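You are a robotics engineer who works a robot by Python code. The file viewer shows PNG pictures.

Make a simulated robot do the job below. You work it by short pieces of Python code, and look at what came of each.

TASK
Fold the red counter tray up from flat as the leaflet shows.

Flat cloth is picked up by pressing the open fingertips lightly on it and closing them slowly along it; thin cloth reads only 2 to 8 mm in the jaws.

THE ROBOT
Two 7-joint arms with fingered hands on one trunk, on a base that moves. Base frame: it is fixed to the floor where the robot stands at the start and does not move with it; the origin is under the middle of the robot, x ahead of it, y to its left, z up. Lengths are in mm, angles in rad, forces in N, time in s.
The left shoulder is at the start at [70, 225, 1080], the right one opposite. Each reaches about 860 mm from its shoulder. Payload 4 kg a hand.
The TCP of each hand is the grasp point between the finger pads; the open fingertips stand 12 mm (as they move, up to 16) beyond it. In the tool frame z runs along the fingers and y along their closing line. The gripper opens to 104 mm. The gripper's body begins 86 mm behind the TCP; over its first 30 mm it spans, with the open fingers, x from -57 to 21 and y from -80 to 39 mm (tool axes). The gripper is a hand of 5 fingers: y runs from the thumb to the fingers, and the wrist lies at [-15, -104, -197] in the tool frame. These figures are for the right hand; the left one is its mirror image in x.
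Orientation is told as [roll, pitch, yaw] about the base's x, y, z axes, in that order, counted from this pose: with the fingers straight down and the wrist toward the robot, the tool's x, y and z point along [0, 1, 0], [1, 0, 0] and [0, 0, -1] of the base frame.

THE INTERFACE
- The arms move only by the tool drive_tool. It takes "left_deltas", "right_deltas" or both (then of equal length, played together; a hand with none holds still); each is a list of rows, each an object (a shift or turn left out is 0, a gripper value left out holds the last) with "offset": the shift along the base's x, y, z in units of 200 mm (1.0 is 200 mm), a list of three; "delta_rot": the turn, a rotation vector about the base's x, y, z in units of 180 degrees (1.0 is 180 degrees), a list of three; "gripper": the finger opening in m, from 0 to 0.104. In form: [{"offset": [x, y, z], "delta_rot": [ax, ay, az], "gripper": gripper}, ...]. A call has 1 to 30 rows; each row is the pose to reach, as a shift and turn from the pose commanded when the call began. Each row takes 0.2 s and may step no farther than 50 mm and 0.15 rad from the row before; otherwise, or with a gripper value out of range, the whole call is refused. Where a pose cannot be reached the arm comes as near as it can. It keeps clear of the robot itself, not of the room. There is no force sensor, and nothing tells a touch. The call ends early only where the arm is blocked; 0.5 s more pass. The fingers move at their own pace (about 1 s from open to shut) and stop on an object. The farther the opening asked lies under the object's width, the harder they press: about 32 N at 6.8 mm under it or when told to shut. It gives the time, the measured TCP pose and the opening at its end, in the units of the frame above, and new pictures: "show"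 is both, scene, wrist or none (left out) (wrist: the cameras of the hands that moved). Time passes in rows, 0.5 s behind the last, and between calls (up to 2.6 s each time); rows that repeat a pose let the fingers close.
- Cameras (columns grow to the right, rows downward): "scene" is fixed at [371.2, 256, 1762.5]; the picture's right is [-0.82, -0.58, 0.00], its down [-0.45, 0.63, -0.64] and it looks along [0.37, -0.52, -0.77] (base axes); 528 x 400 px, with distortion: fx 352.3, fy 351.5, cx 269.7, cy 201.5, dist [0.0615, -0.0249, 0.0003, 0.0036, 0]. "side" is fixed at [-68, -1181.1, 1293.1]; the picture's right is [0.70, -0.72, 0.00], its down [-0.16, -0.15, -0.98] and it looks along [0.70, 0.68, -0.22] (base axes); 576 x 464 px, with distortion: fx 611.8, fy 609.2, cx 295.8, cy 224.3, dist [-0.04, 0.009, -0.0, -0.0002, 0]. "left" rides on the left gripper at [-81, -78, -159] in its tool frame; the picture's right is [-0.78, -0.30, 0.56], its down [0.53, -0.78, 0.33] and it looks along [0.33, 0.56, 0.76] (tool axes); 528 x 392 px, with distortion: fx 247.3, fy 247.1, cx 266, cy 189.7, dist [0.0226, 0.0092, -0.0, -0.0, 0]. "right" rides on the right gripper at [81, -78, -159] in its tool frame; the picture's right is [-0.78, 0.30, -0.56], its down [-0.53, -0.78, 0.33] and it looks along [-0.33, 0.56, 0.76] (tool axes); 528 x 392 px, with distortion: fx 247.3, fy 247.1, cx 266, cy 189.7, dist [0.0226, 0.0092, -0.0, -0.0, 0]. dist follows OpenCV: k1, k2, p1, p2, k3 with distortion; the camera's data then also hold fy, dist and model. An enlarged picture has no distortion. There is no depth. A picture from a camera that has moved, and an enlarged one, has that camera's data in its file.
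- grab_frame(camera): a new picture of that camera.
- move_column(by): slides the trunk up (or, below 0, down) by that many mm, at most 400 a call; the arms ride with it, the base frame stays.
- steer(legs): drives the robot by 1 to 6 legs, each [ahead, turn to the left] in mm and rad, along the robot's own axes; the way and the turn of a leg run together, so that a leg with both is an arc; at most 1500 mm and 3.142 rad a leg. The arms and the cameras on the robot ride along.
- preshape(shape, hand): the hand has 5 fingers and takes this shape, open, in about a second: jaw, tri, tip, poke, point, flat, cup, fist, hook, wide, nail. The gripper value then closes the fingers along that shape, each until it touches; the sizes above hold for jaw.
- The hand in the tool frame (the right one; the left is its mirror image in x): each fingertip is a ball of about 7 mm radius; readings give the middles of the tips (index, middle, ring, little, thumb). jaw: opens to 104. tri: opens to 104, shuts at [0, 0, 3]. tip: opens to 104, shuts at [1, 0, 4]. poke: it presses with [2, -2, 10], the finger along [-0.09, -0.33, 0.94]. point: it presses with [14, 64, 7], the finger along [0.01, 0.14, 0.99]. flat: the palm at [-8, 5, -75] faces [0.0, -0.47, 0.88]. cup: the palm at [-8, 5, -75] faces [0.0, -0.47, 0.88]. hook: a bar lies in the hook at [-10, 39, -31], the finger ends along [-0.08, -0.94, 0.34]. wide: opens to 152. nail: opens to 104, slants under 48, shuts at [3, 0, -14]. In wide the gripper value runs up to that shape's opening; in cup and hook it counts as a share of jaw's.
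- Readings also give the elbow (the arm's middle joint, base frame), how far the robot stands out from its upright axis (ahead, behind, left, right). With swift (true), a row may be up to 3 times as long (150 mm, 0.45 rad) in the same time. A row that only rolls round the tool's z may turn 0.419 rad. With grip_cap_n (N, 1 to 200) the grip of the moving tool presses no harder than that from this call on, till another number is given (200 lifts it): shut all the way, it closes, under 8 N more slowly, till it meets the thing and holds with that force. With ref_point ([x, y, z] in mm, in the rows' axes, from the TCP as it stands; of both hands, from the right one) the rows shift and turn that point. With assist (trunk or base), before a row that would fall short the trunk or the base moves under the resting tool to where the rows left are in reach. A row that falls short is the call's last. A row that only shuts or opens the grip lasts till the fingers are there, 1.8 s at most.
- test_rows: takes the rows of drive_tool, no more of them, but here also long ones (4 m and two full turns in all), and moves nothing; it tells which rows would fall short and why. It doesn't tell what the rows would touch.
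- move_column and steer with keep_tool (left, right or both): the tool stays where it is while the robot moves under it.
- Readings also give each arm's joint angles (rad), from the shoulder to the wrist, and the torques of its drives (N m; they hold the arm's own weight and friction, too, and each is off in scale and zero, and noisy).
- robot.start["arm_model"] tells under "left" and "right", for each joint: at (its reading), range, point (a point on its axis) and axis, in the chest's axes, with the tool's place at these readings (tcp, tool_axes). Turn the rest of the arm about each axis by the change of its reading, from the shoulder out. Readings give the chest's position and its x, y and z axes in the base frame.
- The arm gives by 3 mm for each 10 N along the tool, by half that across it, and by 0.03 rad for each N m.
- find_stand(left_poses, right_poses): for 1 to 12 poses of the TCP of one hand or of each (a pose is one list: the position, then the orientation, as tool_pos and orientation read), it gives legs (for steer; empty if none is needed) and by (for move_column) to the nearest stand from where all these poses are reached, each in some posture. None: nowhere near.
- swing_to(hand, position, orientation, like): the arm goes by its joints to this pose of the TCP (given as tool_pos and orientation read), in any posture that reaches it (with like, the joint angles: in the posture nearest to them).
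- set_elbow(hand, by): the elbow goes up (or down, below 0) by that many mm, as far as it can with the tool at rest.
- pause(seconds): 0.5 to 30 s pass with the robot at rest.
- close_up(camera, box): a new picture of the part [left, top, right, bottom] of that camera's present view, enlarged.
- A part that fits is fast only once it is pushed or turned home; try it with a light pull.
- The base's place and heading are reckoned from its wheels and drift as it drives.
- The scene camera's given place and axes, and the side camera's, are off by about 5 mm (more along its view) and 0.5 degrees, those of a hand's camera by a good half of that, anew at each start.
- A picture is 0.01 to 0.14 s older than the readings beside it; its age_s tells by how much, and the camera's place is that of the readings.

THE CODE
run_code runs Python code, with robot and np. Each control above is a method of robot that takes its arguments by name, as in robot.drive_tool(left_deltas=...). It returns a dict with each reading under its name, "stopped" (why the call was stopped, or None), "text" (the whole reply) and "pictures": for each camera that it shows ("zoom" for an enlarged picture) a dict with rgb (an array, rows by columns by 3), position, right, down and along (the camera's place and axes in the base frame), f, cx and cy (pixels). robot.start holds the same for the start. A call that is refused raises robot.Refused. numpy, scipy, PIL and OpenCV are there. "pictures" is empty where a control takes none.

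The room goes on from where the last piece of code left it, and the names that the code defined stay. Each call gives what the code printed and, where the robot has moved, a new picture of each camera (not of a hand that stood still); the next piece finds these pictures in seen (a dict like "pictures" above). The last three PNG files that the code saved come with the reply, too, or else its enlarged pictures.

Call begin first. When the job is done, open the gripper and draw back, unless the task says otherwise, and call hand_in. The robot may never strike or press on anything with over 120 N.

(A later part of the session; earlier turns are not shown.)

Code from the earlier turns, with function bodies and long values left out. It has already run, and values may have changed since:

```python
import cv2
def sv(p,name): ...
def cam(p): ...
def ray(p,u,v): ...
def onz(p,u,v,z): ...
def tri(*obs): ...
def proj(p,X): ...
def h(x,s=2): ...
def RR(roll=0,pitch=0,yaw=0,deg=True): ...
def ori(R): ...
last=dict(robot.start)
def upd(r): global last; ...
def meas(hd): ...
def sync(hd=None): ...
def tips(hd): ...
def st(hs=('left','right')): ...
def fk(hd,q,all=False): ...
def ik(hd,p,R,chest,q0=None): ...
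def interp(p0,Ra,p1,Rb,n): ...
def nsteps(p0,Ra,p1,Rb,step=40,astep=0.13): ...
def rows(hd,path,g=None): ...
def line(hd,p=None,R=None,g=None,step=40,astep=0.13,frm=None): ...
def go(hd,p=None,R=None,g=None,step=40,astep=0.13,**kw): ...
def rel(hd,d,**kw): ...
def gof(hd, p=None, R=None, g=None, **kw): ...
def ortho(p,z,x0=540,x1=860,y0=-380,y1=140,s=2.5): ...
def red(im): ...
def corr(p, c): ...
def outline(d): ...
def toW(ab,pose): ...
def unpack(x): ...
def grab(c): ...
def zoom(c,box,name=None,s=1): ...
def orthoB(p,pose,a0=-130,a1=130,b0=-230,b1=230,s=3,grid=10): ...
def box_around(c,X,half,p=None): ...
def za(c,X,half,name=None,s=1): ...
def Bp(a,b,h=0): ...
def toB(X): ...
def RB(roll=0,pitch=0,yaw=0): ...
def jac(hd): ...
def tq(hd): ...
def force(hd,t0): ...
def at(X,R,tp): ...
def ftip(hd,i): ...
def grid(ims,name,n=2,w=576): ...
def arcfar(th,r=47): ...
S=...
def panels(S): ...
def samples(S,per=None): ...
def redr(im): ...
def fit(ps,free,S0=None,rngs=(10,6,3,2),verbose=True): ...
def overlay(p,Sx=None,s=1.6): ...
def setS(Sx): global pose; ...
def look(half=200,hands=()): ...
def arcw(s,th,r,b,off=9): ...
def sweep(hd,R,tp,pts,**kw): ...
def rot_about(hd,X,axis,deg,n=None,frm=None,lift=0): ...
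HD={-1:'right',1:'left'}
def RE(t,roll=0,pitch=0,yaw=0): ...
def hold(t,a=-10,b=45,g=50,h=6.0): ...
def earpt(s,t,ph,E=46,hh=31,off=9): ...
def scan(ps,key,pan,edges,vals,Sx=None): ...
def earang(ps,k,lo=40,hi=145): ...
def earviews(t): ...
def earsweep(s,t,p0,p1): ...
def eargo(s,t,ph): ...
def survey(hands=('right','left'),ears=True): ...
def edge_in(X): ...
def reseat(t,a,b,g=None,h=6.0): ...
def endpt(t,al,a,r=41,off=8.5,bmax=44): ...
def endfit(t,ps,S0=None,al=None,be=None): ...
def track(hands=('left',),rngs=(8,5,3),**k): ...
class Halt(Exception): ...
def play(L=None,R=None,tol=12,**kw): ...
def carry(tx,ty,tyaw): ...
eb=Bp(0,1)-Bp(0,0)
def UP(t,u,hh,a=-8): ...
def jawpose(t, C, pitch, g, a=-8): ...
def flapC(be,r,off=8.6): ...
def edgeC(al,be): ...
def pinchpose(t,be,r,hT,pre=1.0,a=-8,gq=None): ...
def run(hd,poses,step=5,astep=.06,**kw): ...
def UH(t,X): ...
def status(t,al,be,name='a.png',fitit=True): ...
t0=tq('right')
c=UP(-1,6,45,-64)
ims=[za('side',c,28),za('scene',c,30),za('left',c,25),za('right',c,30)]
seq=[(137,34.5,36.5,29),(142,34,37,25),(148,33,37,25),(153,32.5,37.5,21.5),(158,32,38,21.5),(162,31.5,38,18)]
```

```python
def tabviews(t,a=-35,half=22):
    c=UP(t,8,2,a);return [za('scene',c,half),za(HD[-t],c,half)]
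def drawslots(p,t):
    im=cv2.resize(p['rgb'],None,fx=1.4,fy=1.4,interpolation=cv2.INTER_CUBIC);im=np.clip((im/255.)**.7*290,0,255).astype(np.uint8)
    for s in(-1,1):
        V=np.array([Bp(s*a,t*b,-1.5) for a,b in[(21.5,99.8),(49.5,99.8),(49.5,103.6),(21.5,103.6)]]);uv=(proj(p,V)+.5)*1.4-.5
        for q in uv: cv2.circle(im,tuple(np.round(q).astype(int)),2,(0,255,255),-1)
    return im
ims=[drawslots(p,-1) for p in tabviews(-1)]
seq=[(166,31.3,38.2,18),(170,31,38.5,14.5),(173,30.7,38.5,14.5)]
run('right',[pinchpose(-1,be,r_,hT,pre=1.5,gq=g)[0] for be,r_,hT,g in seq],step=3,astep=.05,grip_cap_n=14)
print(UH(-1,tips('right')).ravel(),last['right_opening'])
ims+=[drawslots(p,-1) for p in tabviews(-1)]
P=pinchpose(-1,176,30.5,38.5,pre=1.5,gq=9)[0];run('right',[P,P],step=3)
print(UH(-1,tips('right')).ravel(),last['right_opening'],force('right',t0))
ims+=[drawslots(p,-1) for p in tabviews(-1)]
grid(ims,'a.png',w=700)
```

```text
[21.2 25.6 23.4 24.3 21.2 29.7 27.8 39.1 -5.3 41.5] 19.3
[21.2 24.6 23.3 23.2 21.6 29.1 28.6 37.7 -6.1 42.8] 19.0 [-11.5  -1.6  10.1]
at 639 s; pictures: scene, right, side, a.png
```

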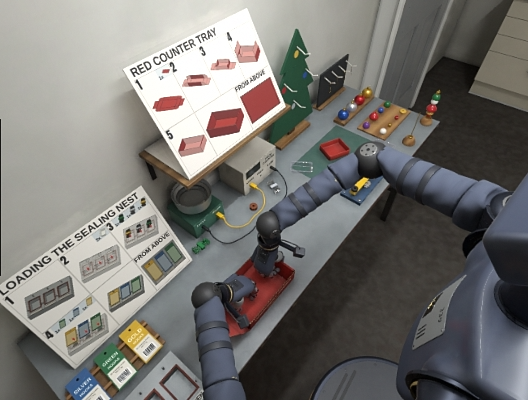

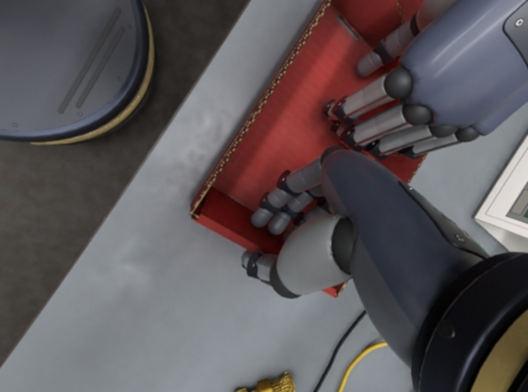

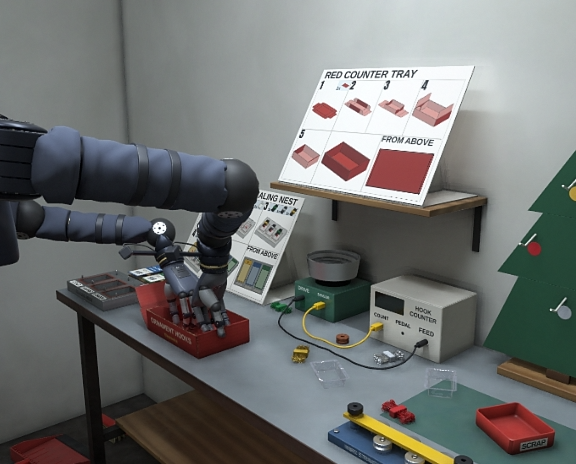

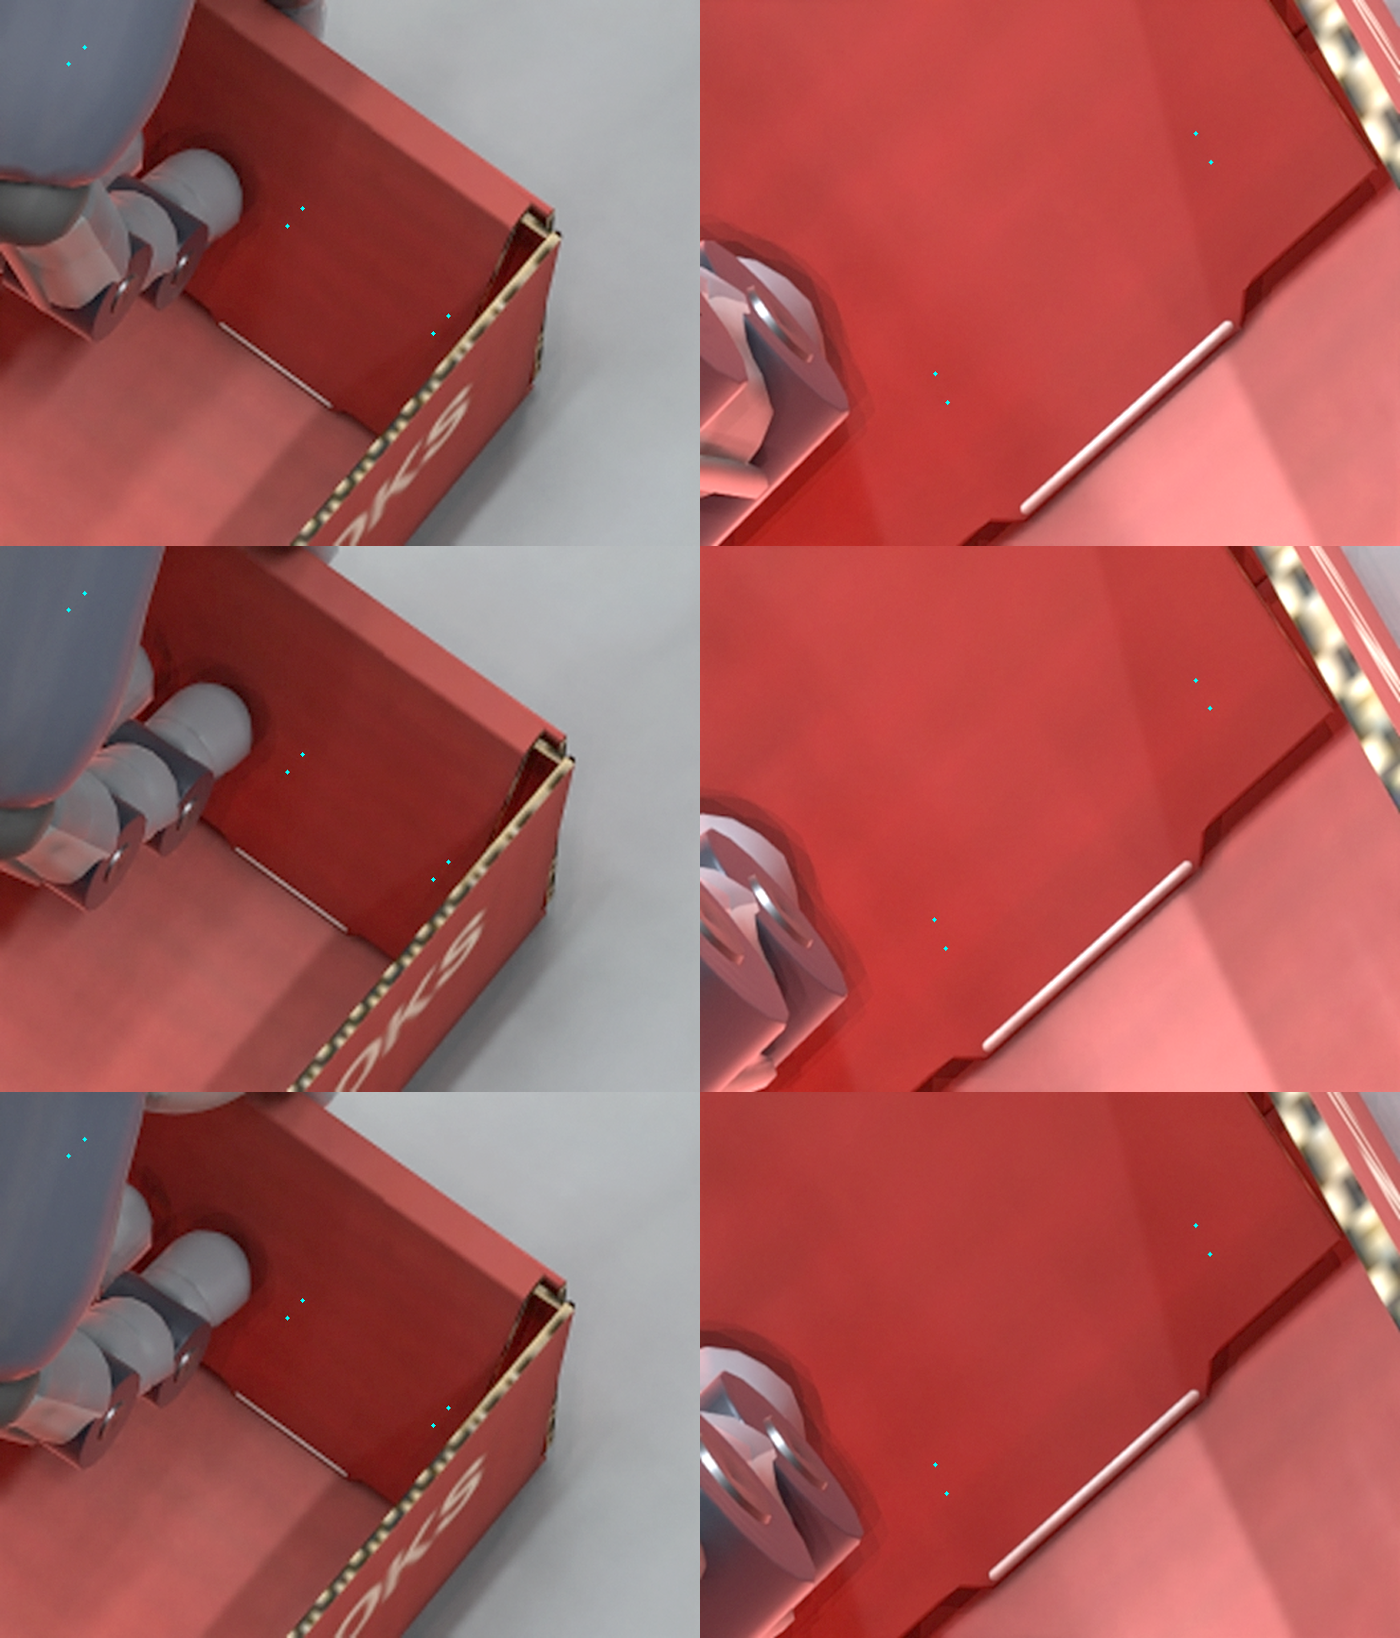

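```python
S.update(R=91,R1=80,R2=80);ps=track(hands=('left','right'),rngs=(6,3,2));setS(S)
ims=[drawslots(p,-1) for p in tabviews(-1)]
for dz in[3,3]:
    rel('right',[0,0,dz]);go('right')
    print(UH(-1,tips('right')).ravel(),last['right_opening'],force('right',t0))
    ims+=[drawslots(p,-1) for p in tabviews(-1)]
grid(ims,'a.png',w=700)
c=UP(-1,6,45,-64);grid([za('side',c,28)['rgb'],za('left',c,25)['rgb']],'b.png',w=700)
```

```text
{'x': 698.9, 'y': -122.3, 'yaw': -3.8} med 0.66 [91, 111, 81, 72]
[20.9 26.3 24.4 24.5 21.5 31.2 28.2 39.3 -4.7 44. ] 19.1 [-10.8  -1.7   4.1]
[18.5 24.7 21.3 24.5 19.6 30.4 26.3 38.5 -2.9 42.4] 18.4 [-9.4 -3.9 -0.9]
at 642 s; pictures: scene, right, side, a.png, b.png
```

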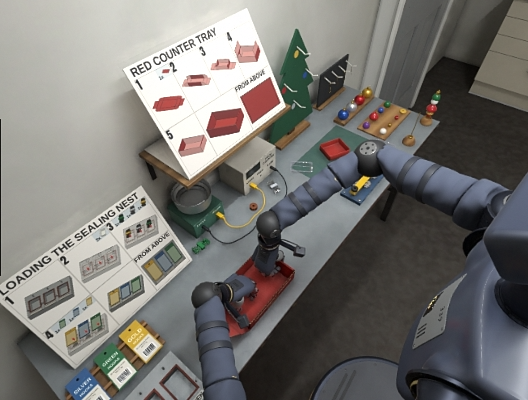

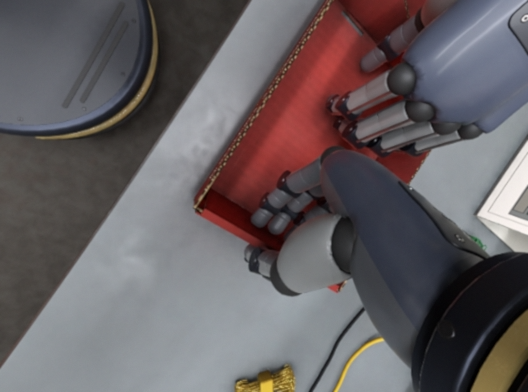

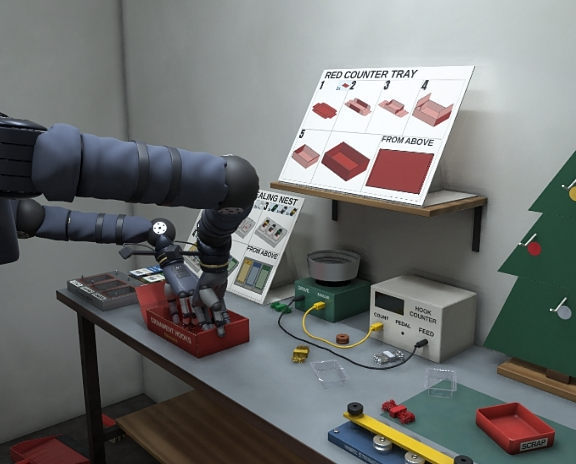

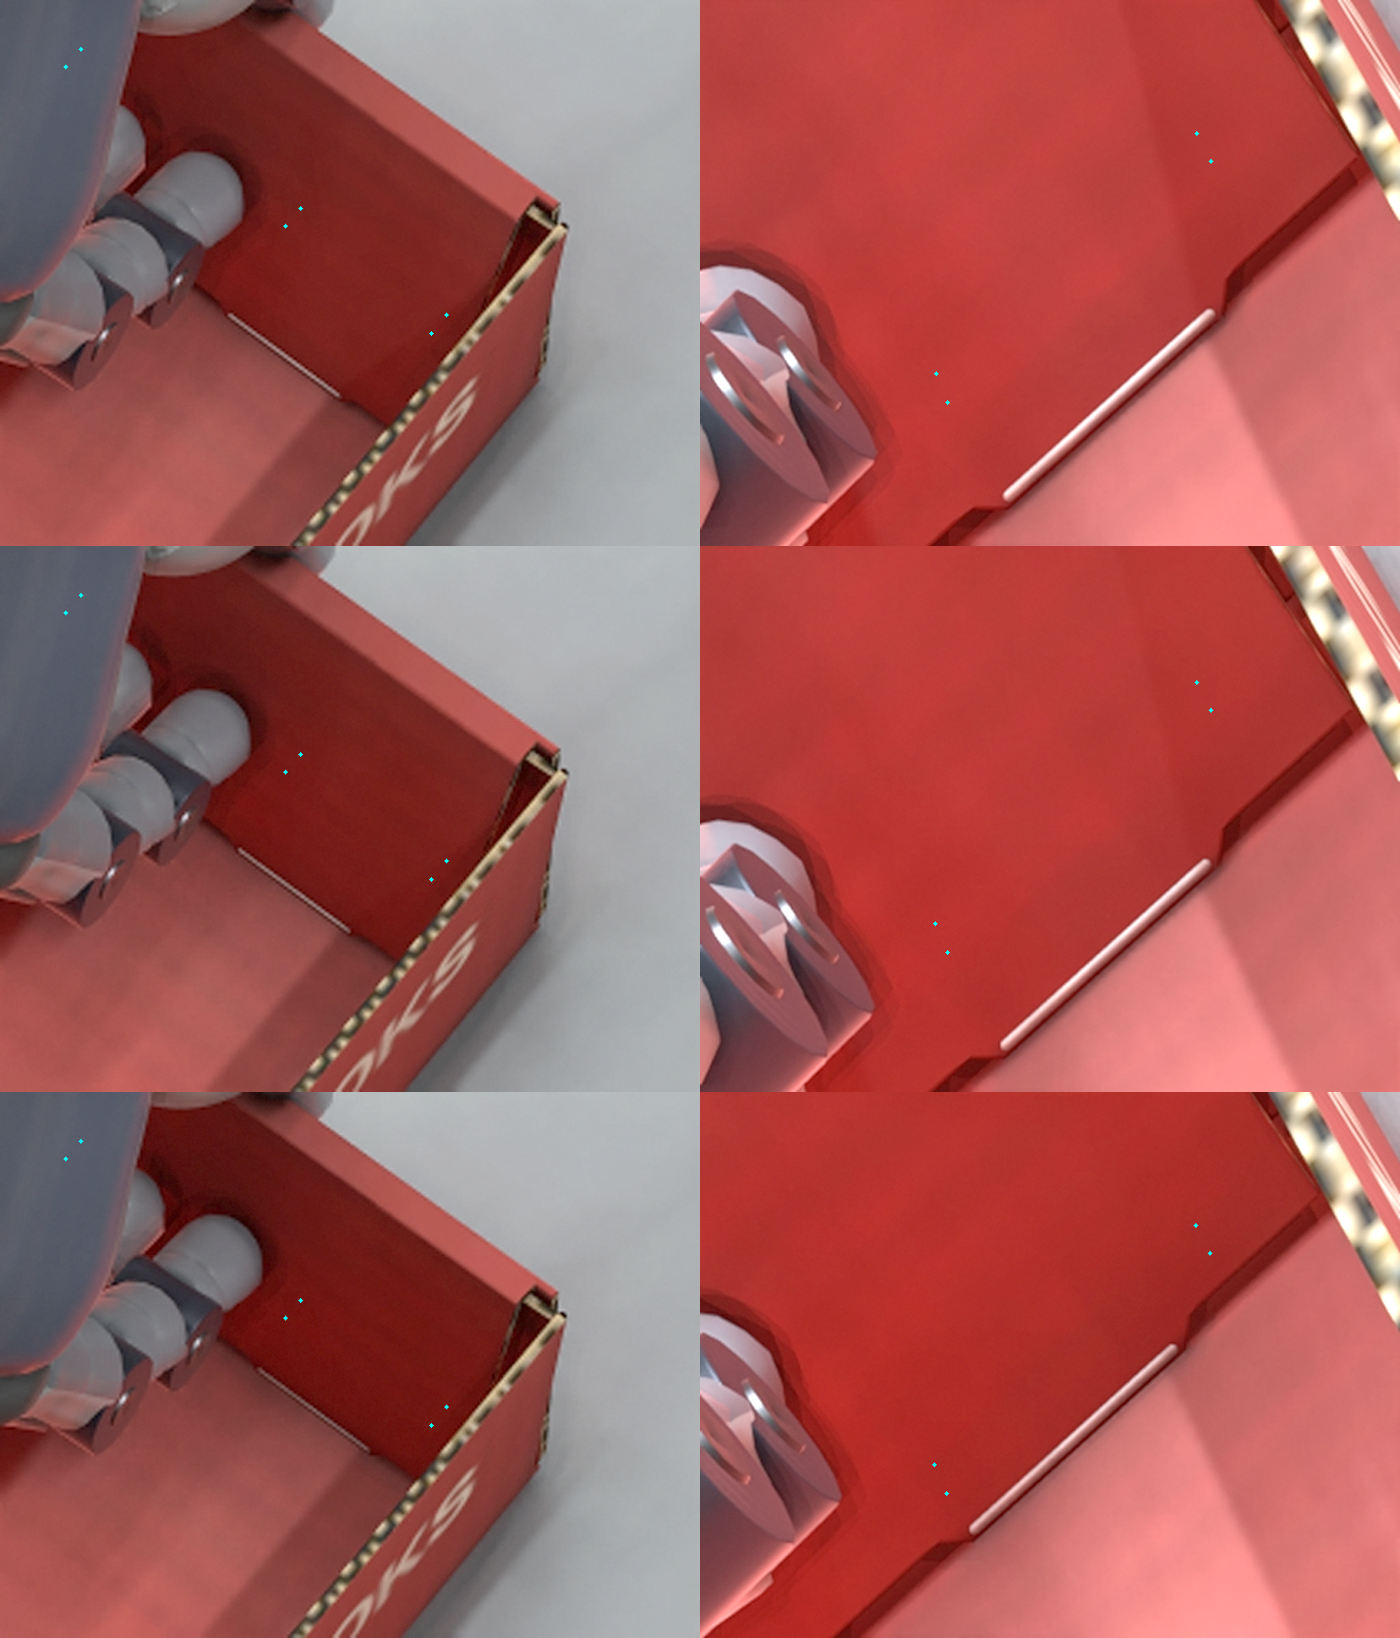

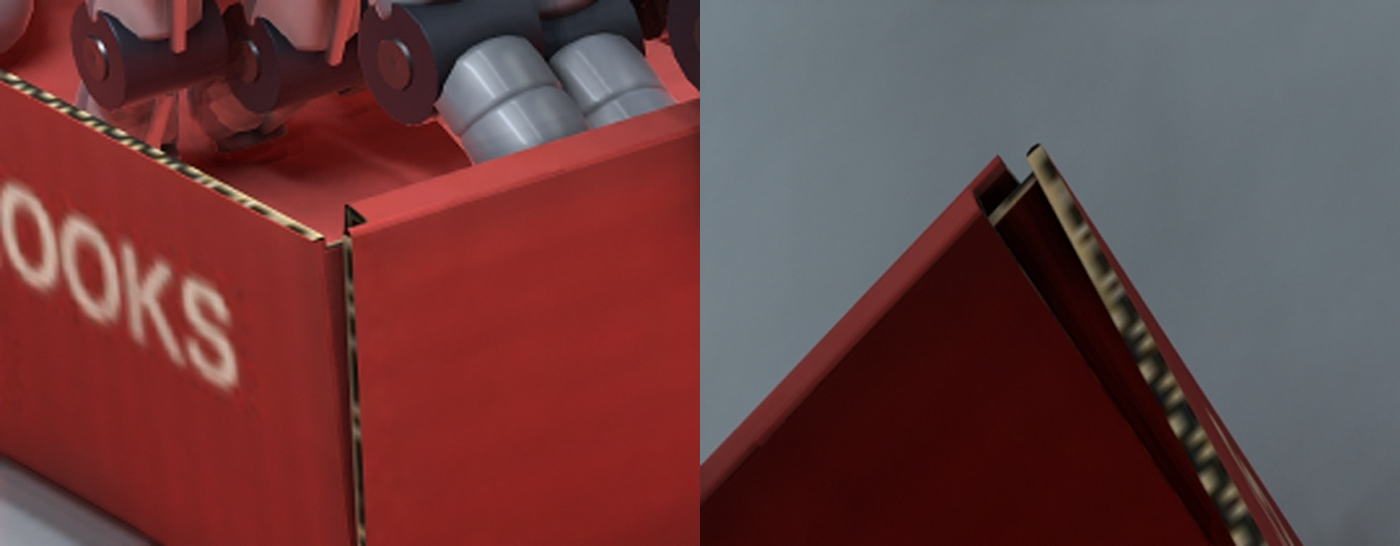

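```python
ims=[]
rel('right',np.array([0,0,2])-1.0*eb,g=5,grip_cap_n=20);go('right')
print(UH(-1,tips('right')).ravel(),last['right_opening'],force('right',t0))
ims+=[drawslots(p,-1) for p in tabviews(-1)]
rel('right',np.array([0,0,1.5])-1.0*eb,g=0);go('right')
print(UH(-1,tips('right')).ravel(),last['right_opening'],force('right',t0))
ims+=[drawslots(p,-1) for p in tabviews(-1)]
c=UP(-1,6,35,-64);grid(ims+[za('side',c,45)['rgb'],za('left',c,35)['rgb']],'a.png',w=700)
```

```text
[15.5 30.3 17.  29.  16.4 34.5 23.8 42.5 -0.1 43.8] 15.4 [-6.6 -6.9 -2.6]
[15.6 32.3 18.  31.3 16.5 36.5 23.2 44.7 -0.  45.8] 15.4 [-8.5 -3.5 -3.6]
at 646 s; pictures: scene, right, side, a.png
```

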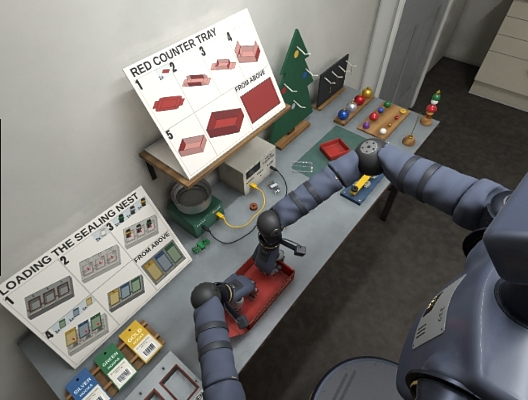

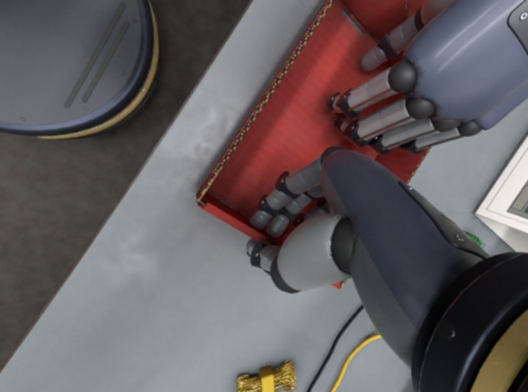

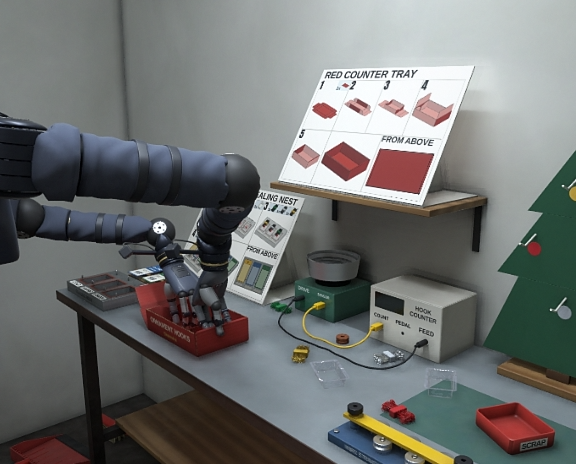

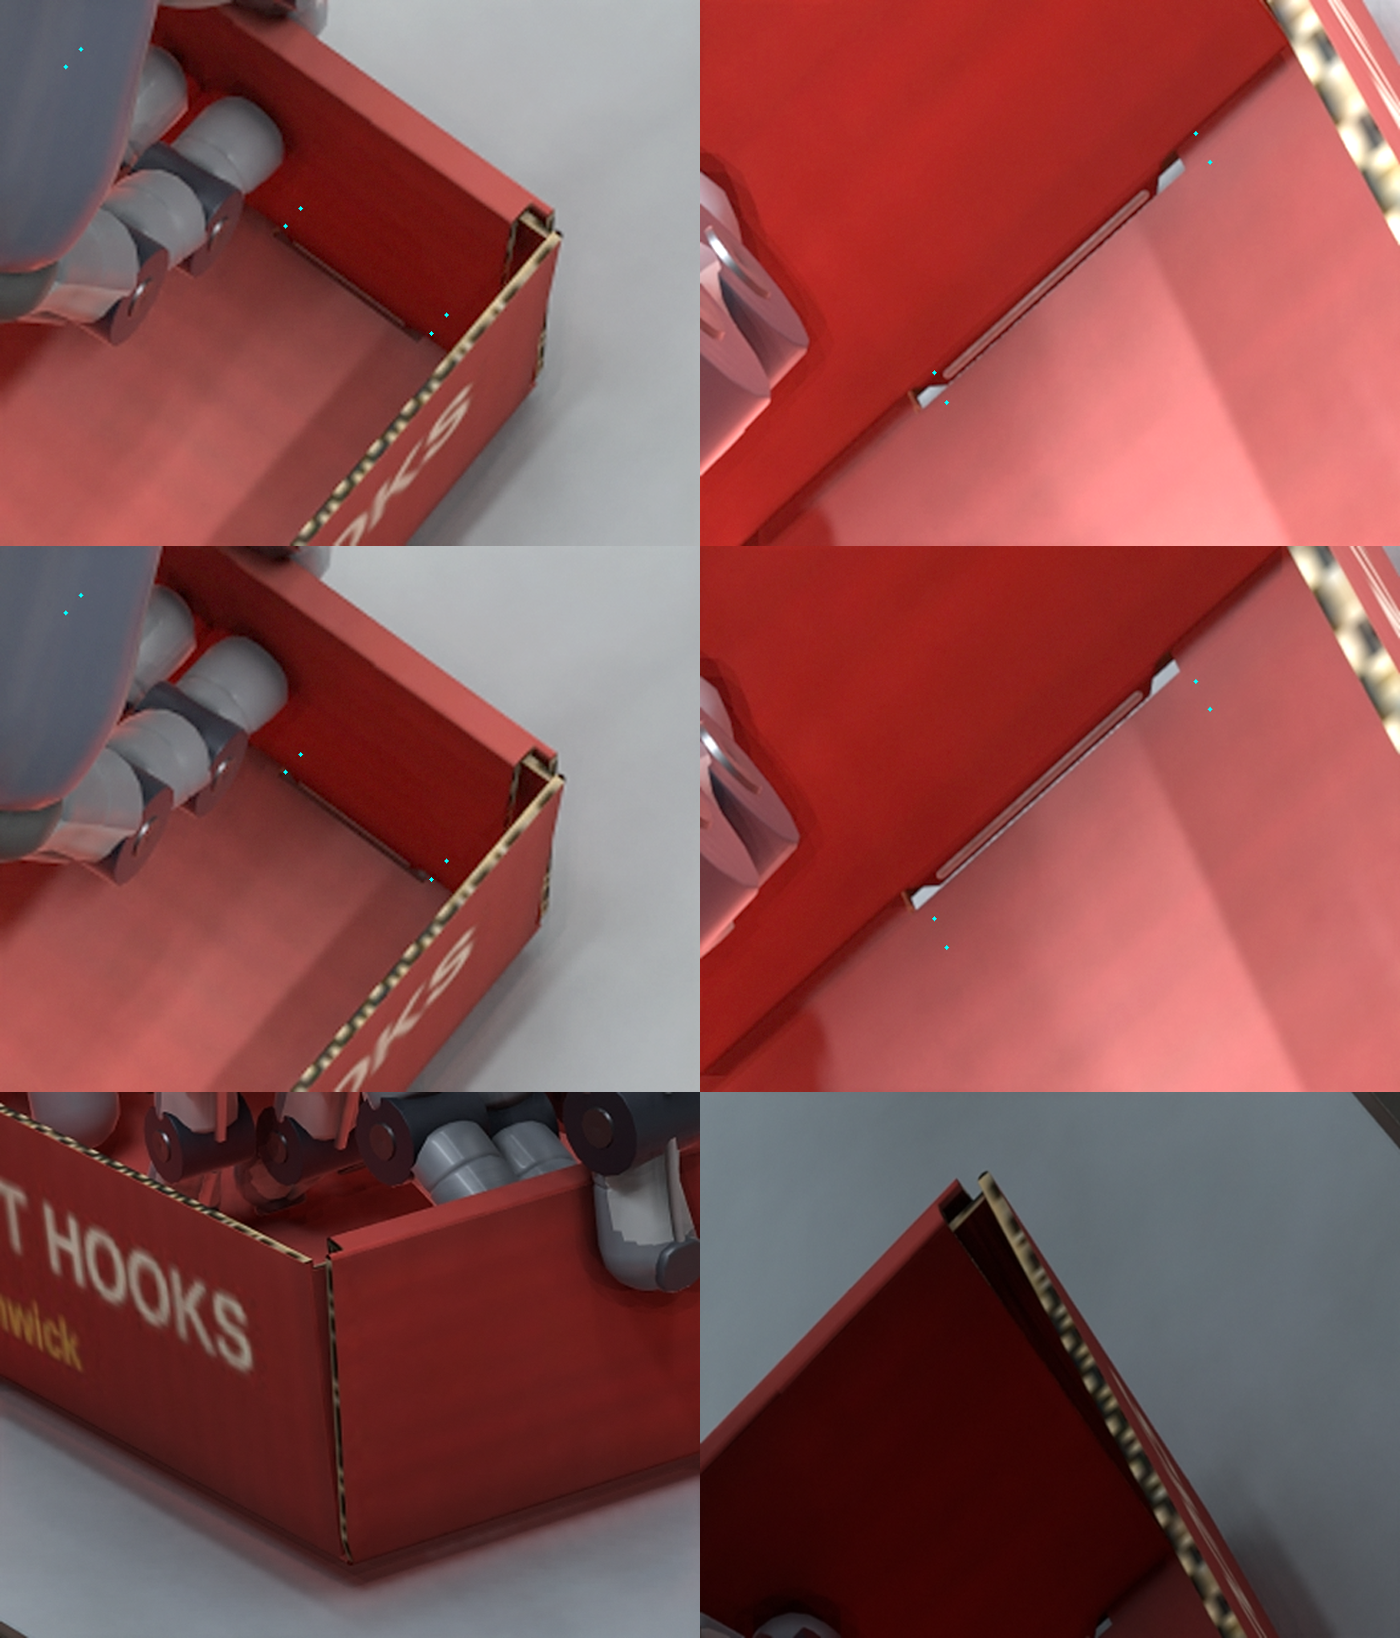

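```python
ims=[]
rel('right',[0,0,-6],step=2);print(force('right',t0))
rel('right',[0,0,-4],step=2);go('right')
print(UH(-1,tips('right')).ravel(),last['right_opening'],force('right',t0))
ims+=[drawslots(p,-1) for p in tabviews(-1)]
c=UP(-1,6,35,-64);ims+=[za('side',c,45)['rgb'],za('left',c,35)['rgb']]
grid(ims,'a.png',w=700)
```

```text
[-9.4 -6.5  2.2]
[15.2 28.7 16.7 27.2 17.  31.3 23.8 39.3 -2.2 40.3] 14.3 [-9.6 -7.2  8.7]
at 649 s; pictures: scene, right, left, side, a.png
```

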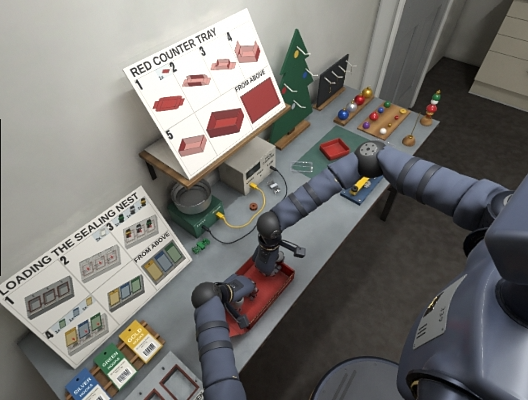

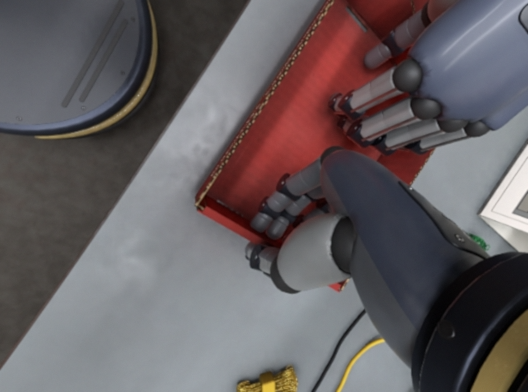

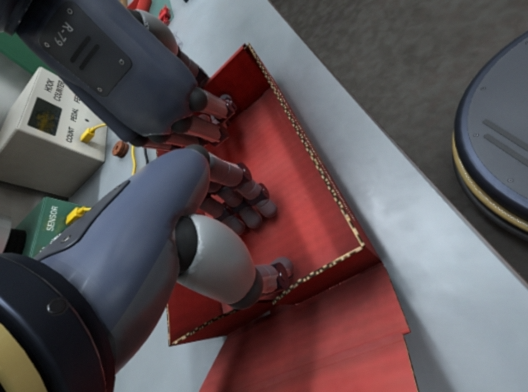

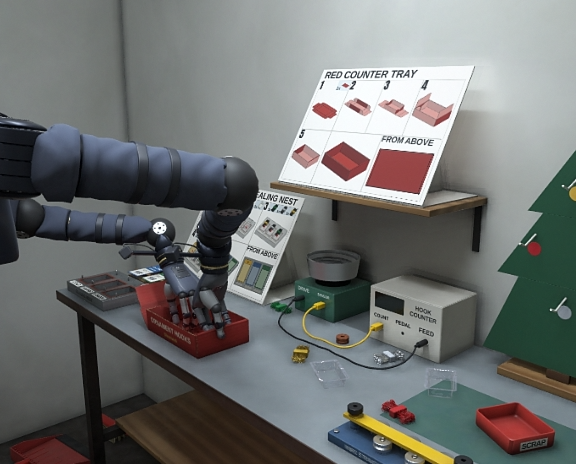

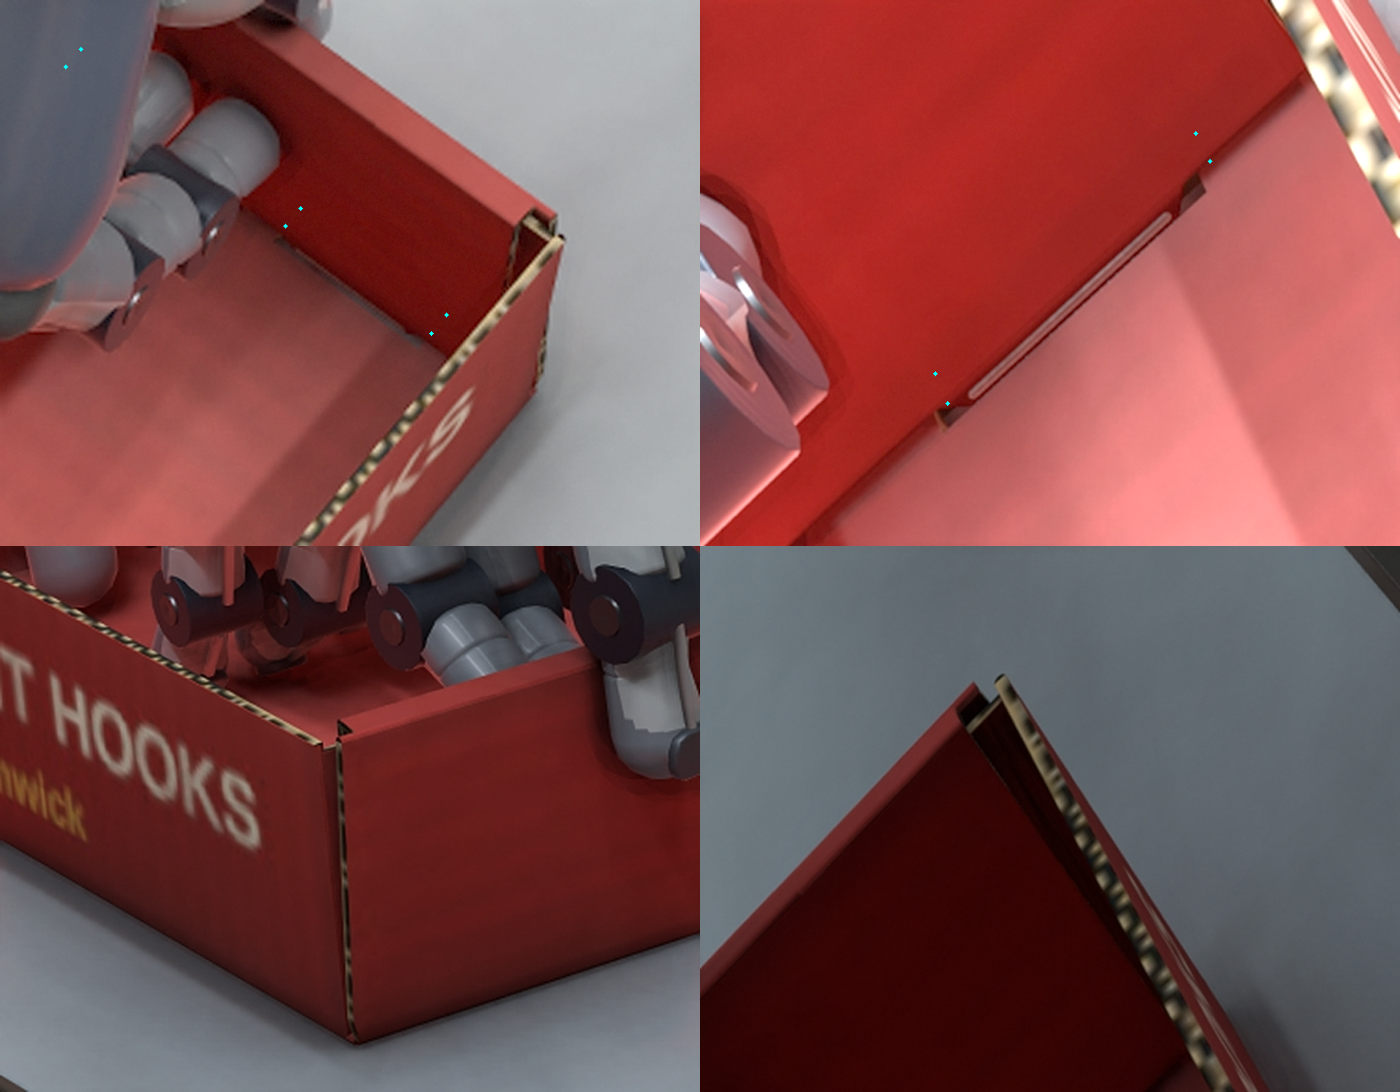

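```python
ims=[]
rel('right',[0,0,2.5],g=17,grip_cap_n=200);go('right',g=22);print(UH(-1,tips('right')).ravel(),last['right_opening'],force('right',t0))
ims+=[drawslots(p,-1) for p in tabviews(-1)]
go('right',g=36);print(UH(-1,tips('right')).ravel(),last['right_opening'],force('right',t0))
ims+=[drawslots(p,-1) for p in tabviews(-1)]
ims+=[za('side',c,45)['rgb'],za('left',c,35)['rgb']]
grid(ims,'a.png',w=700)
```

```text
[15.9 24.7 16.1 25.7 18.5 26.9 25.6 36.8 -7.  42.1] 21.8 [-8.6 -6.   0. ]
[ 24.9  17.3  25.1  18.5  26.5  20.1  36.5  28.4 -16.1  47.6] 37.0 [-8.4 -5.6 -0.3]
at 652 s; pictures: scene, right, left, side, a.png
```

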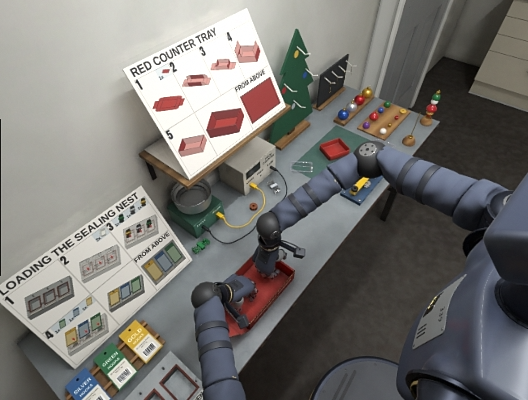

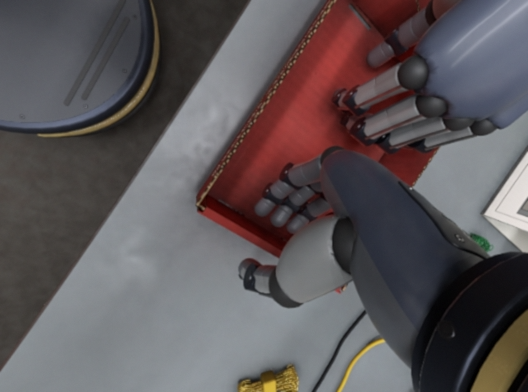

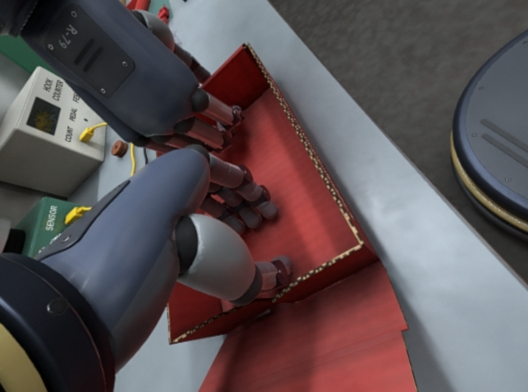

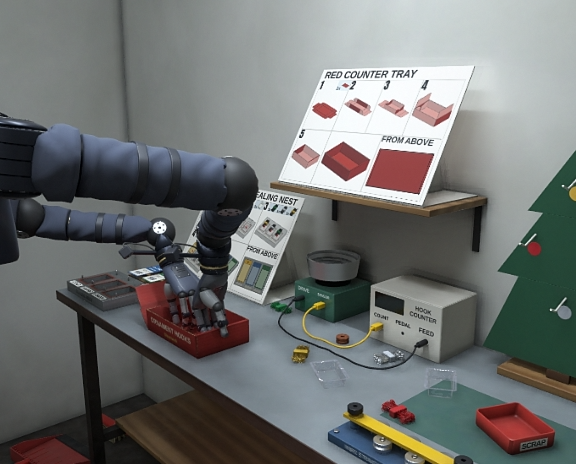

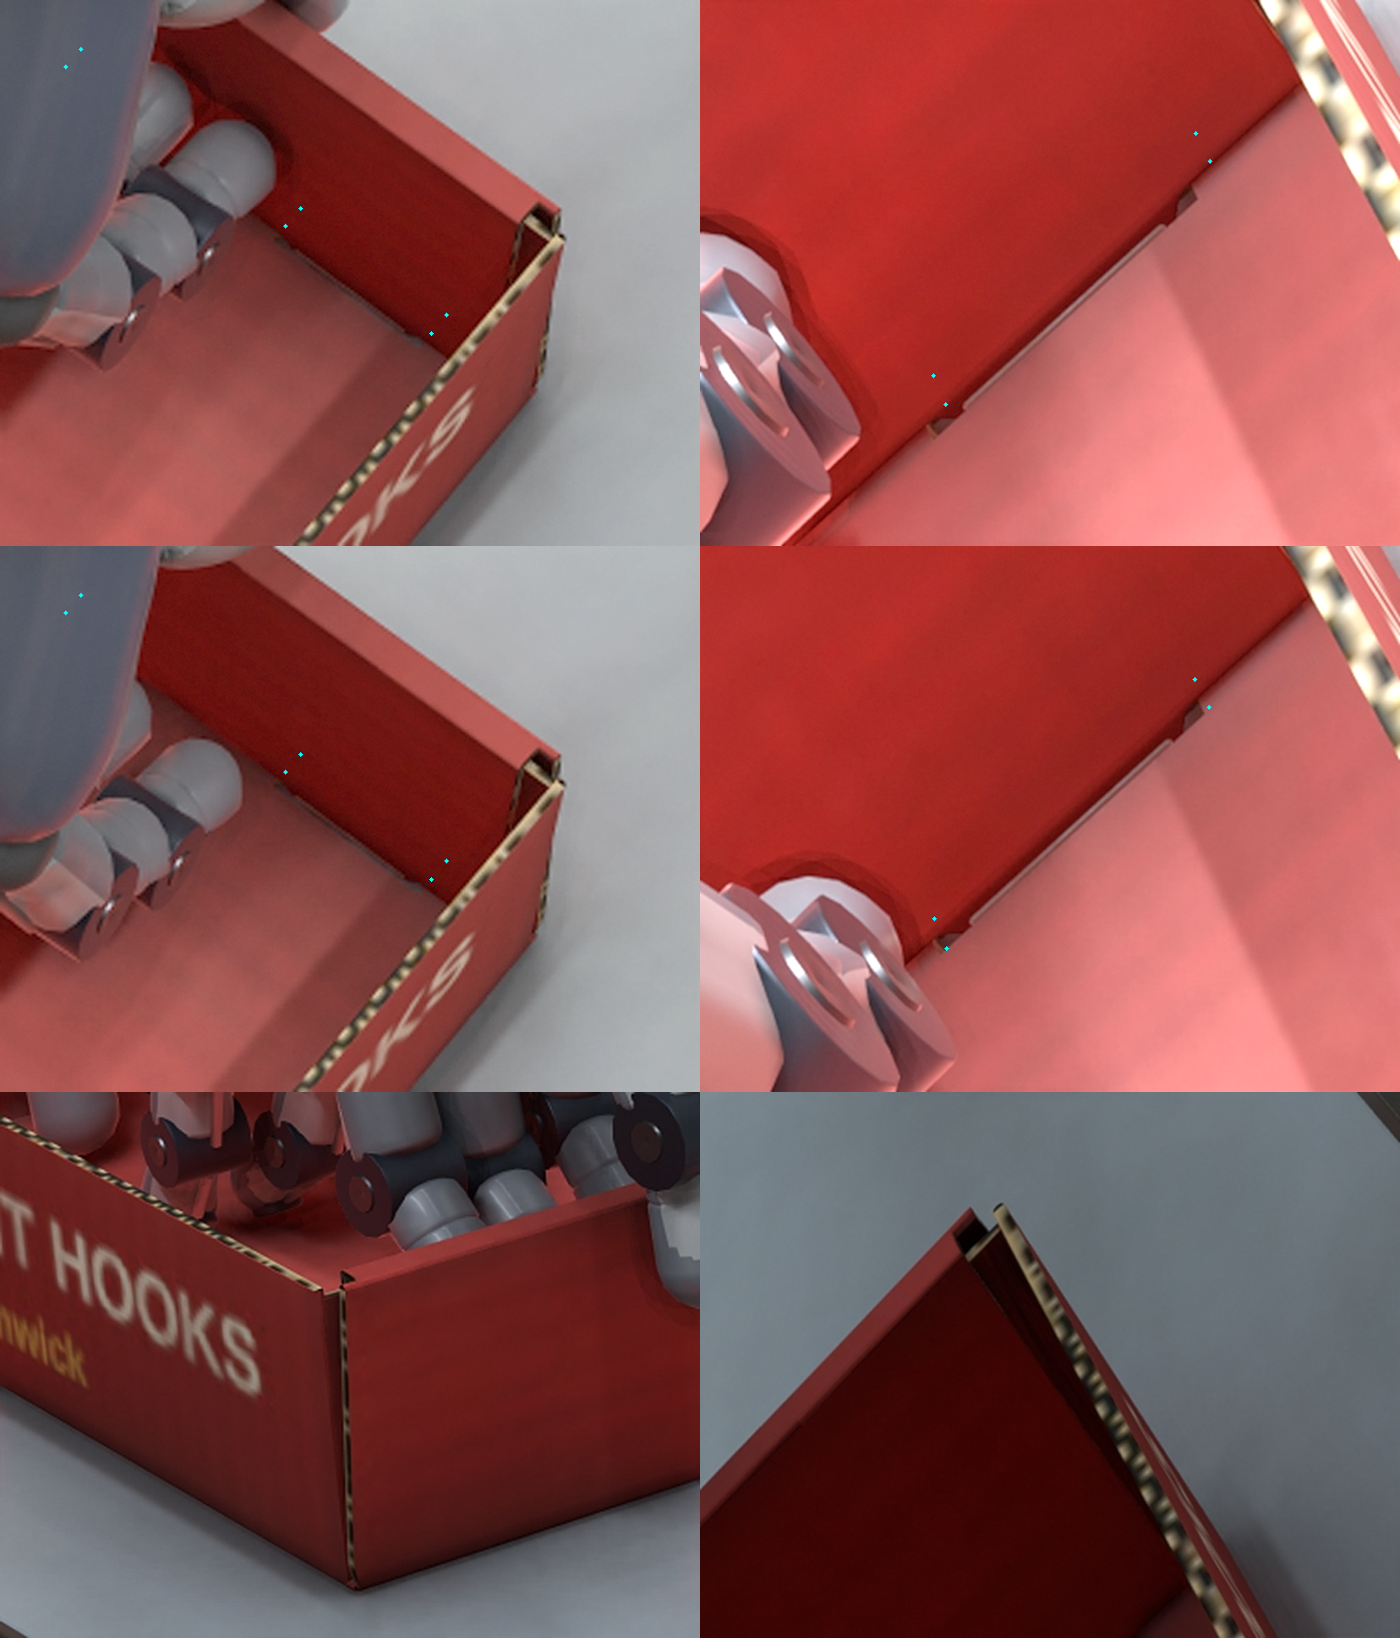

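```python
run('right',[(UP(-1,3,42),RE(-1,0,15,90),44),(UP(-1,2,70),RE(-1,0,0,90),44)],step=6)
go('right',UP(-1,-30,150),RE(-1,0,0,85),step=20)
rel('left',[0,0,20],step=5);go('left',Bp(-5,50,140),step=15);go('left',Bp(30,-10,130),RE(1,0,-12,75),step=20,astep=.08)
S.update(R=90,R1=90,R2=90);ps=track(hands=('left','right'));setS(S)
br=lambda p:np.clip((p['rgb']/255.)**.7*290,0,255).astype(np.uint8)
grid([br(za('scene',UP(-1,6,25,0),65)),br(za('left',UP(-1,6,25,0),65)),br(za('scene',UP(-1,6,2,35),22)),br(za('scene',UP(-1,6,2,-35),22))],'a.png',w=740)
```

```text
{'x': 699.6, 'y': -120.9, 'yaw': -4.4} med 0.74 [91, 138, 47, 135]
at 661 s; pictures: scene, right, left, side, a.png
```

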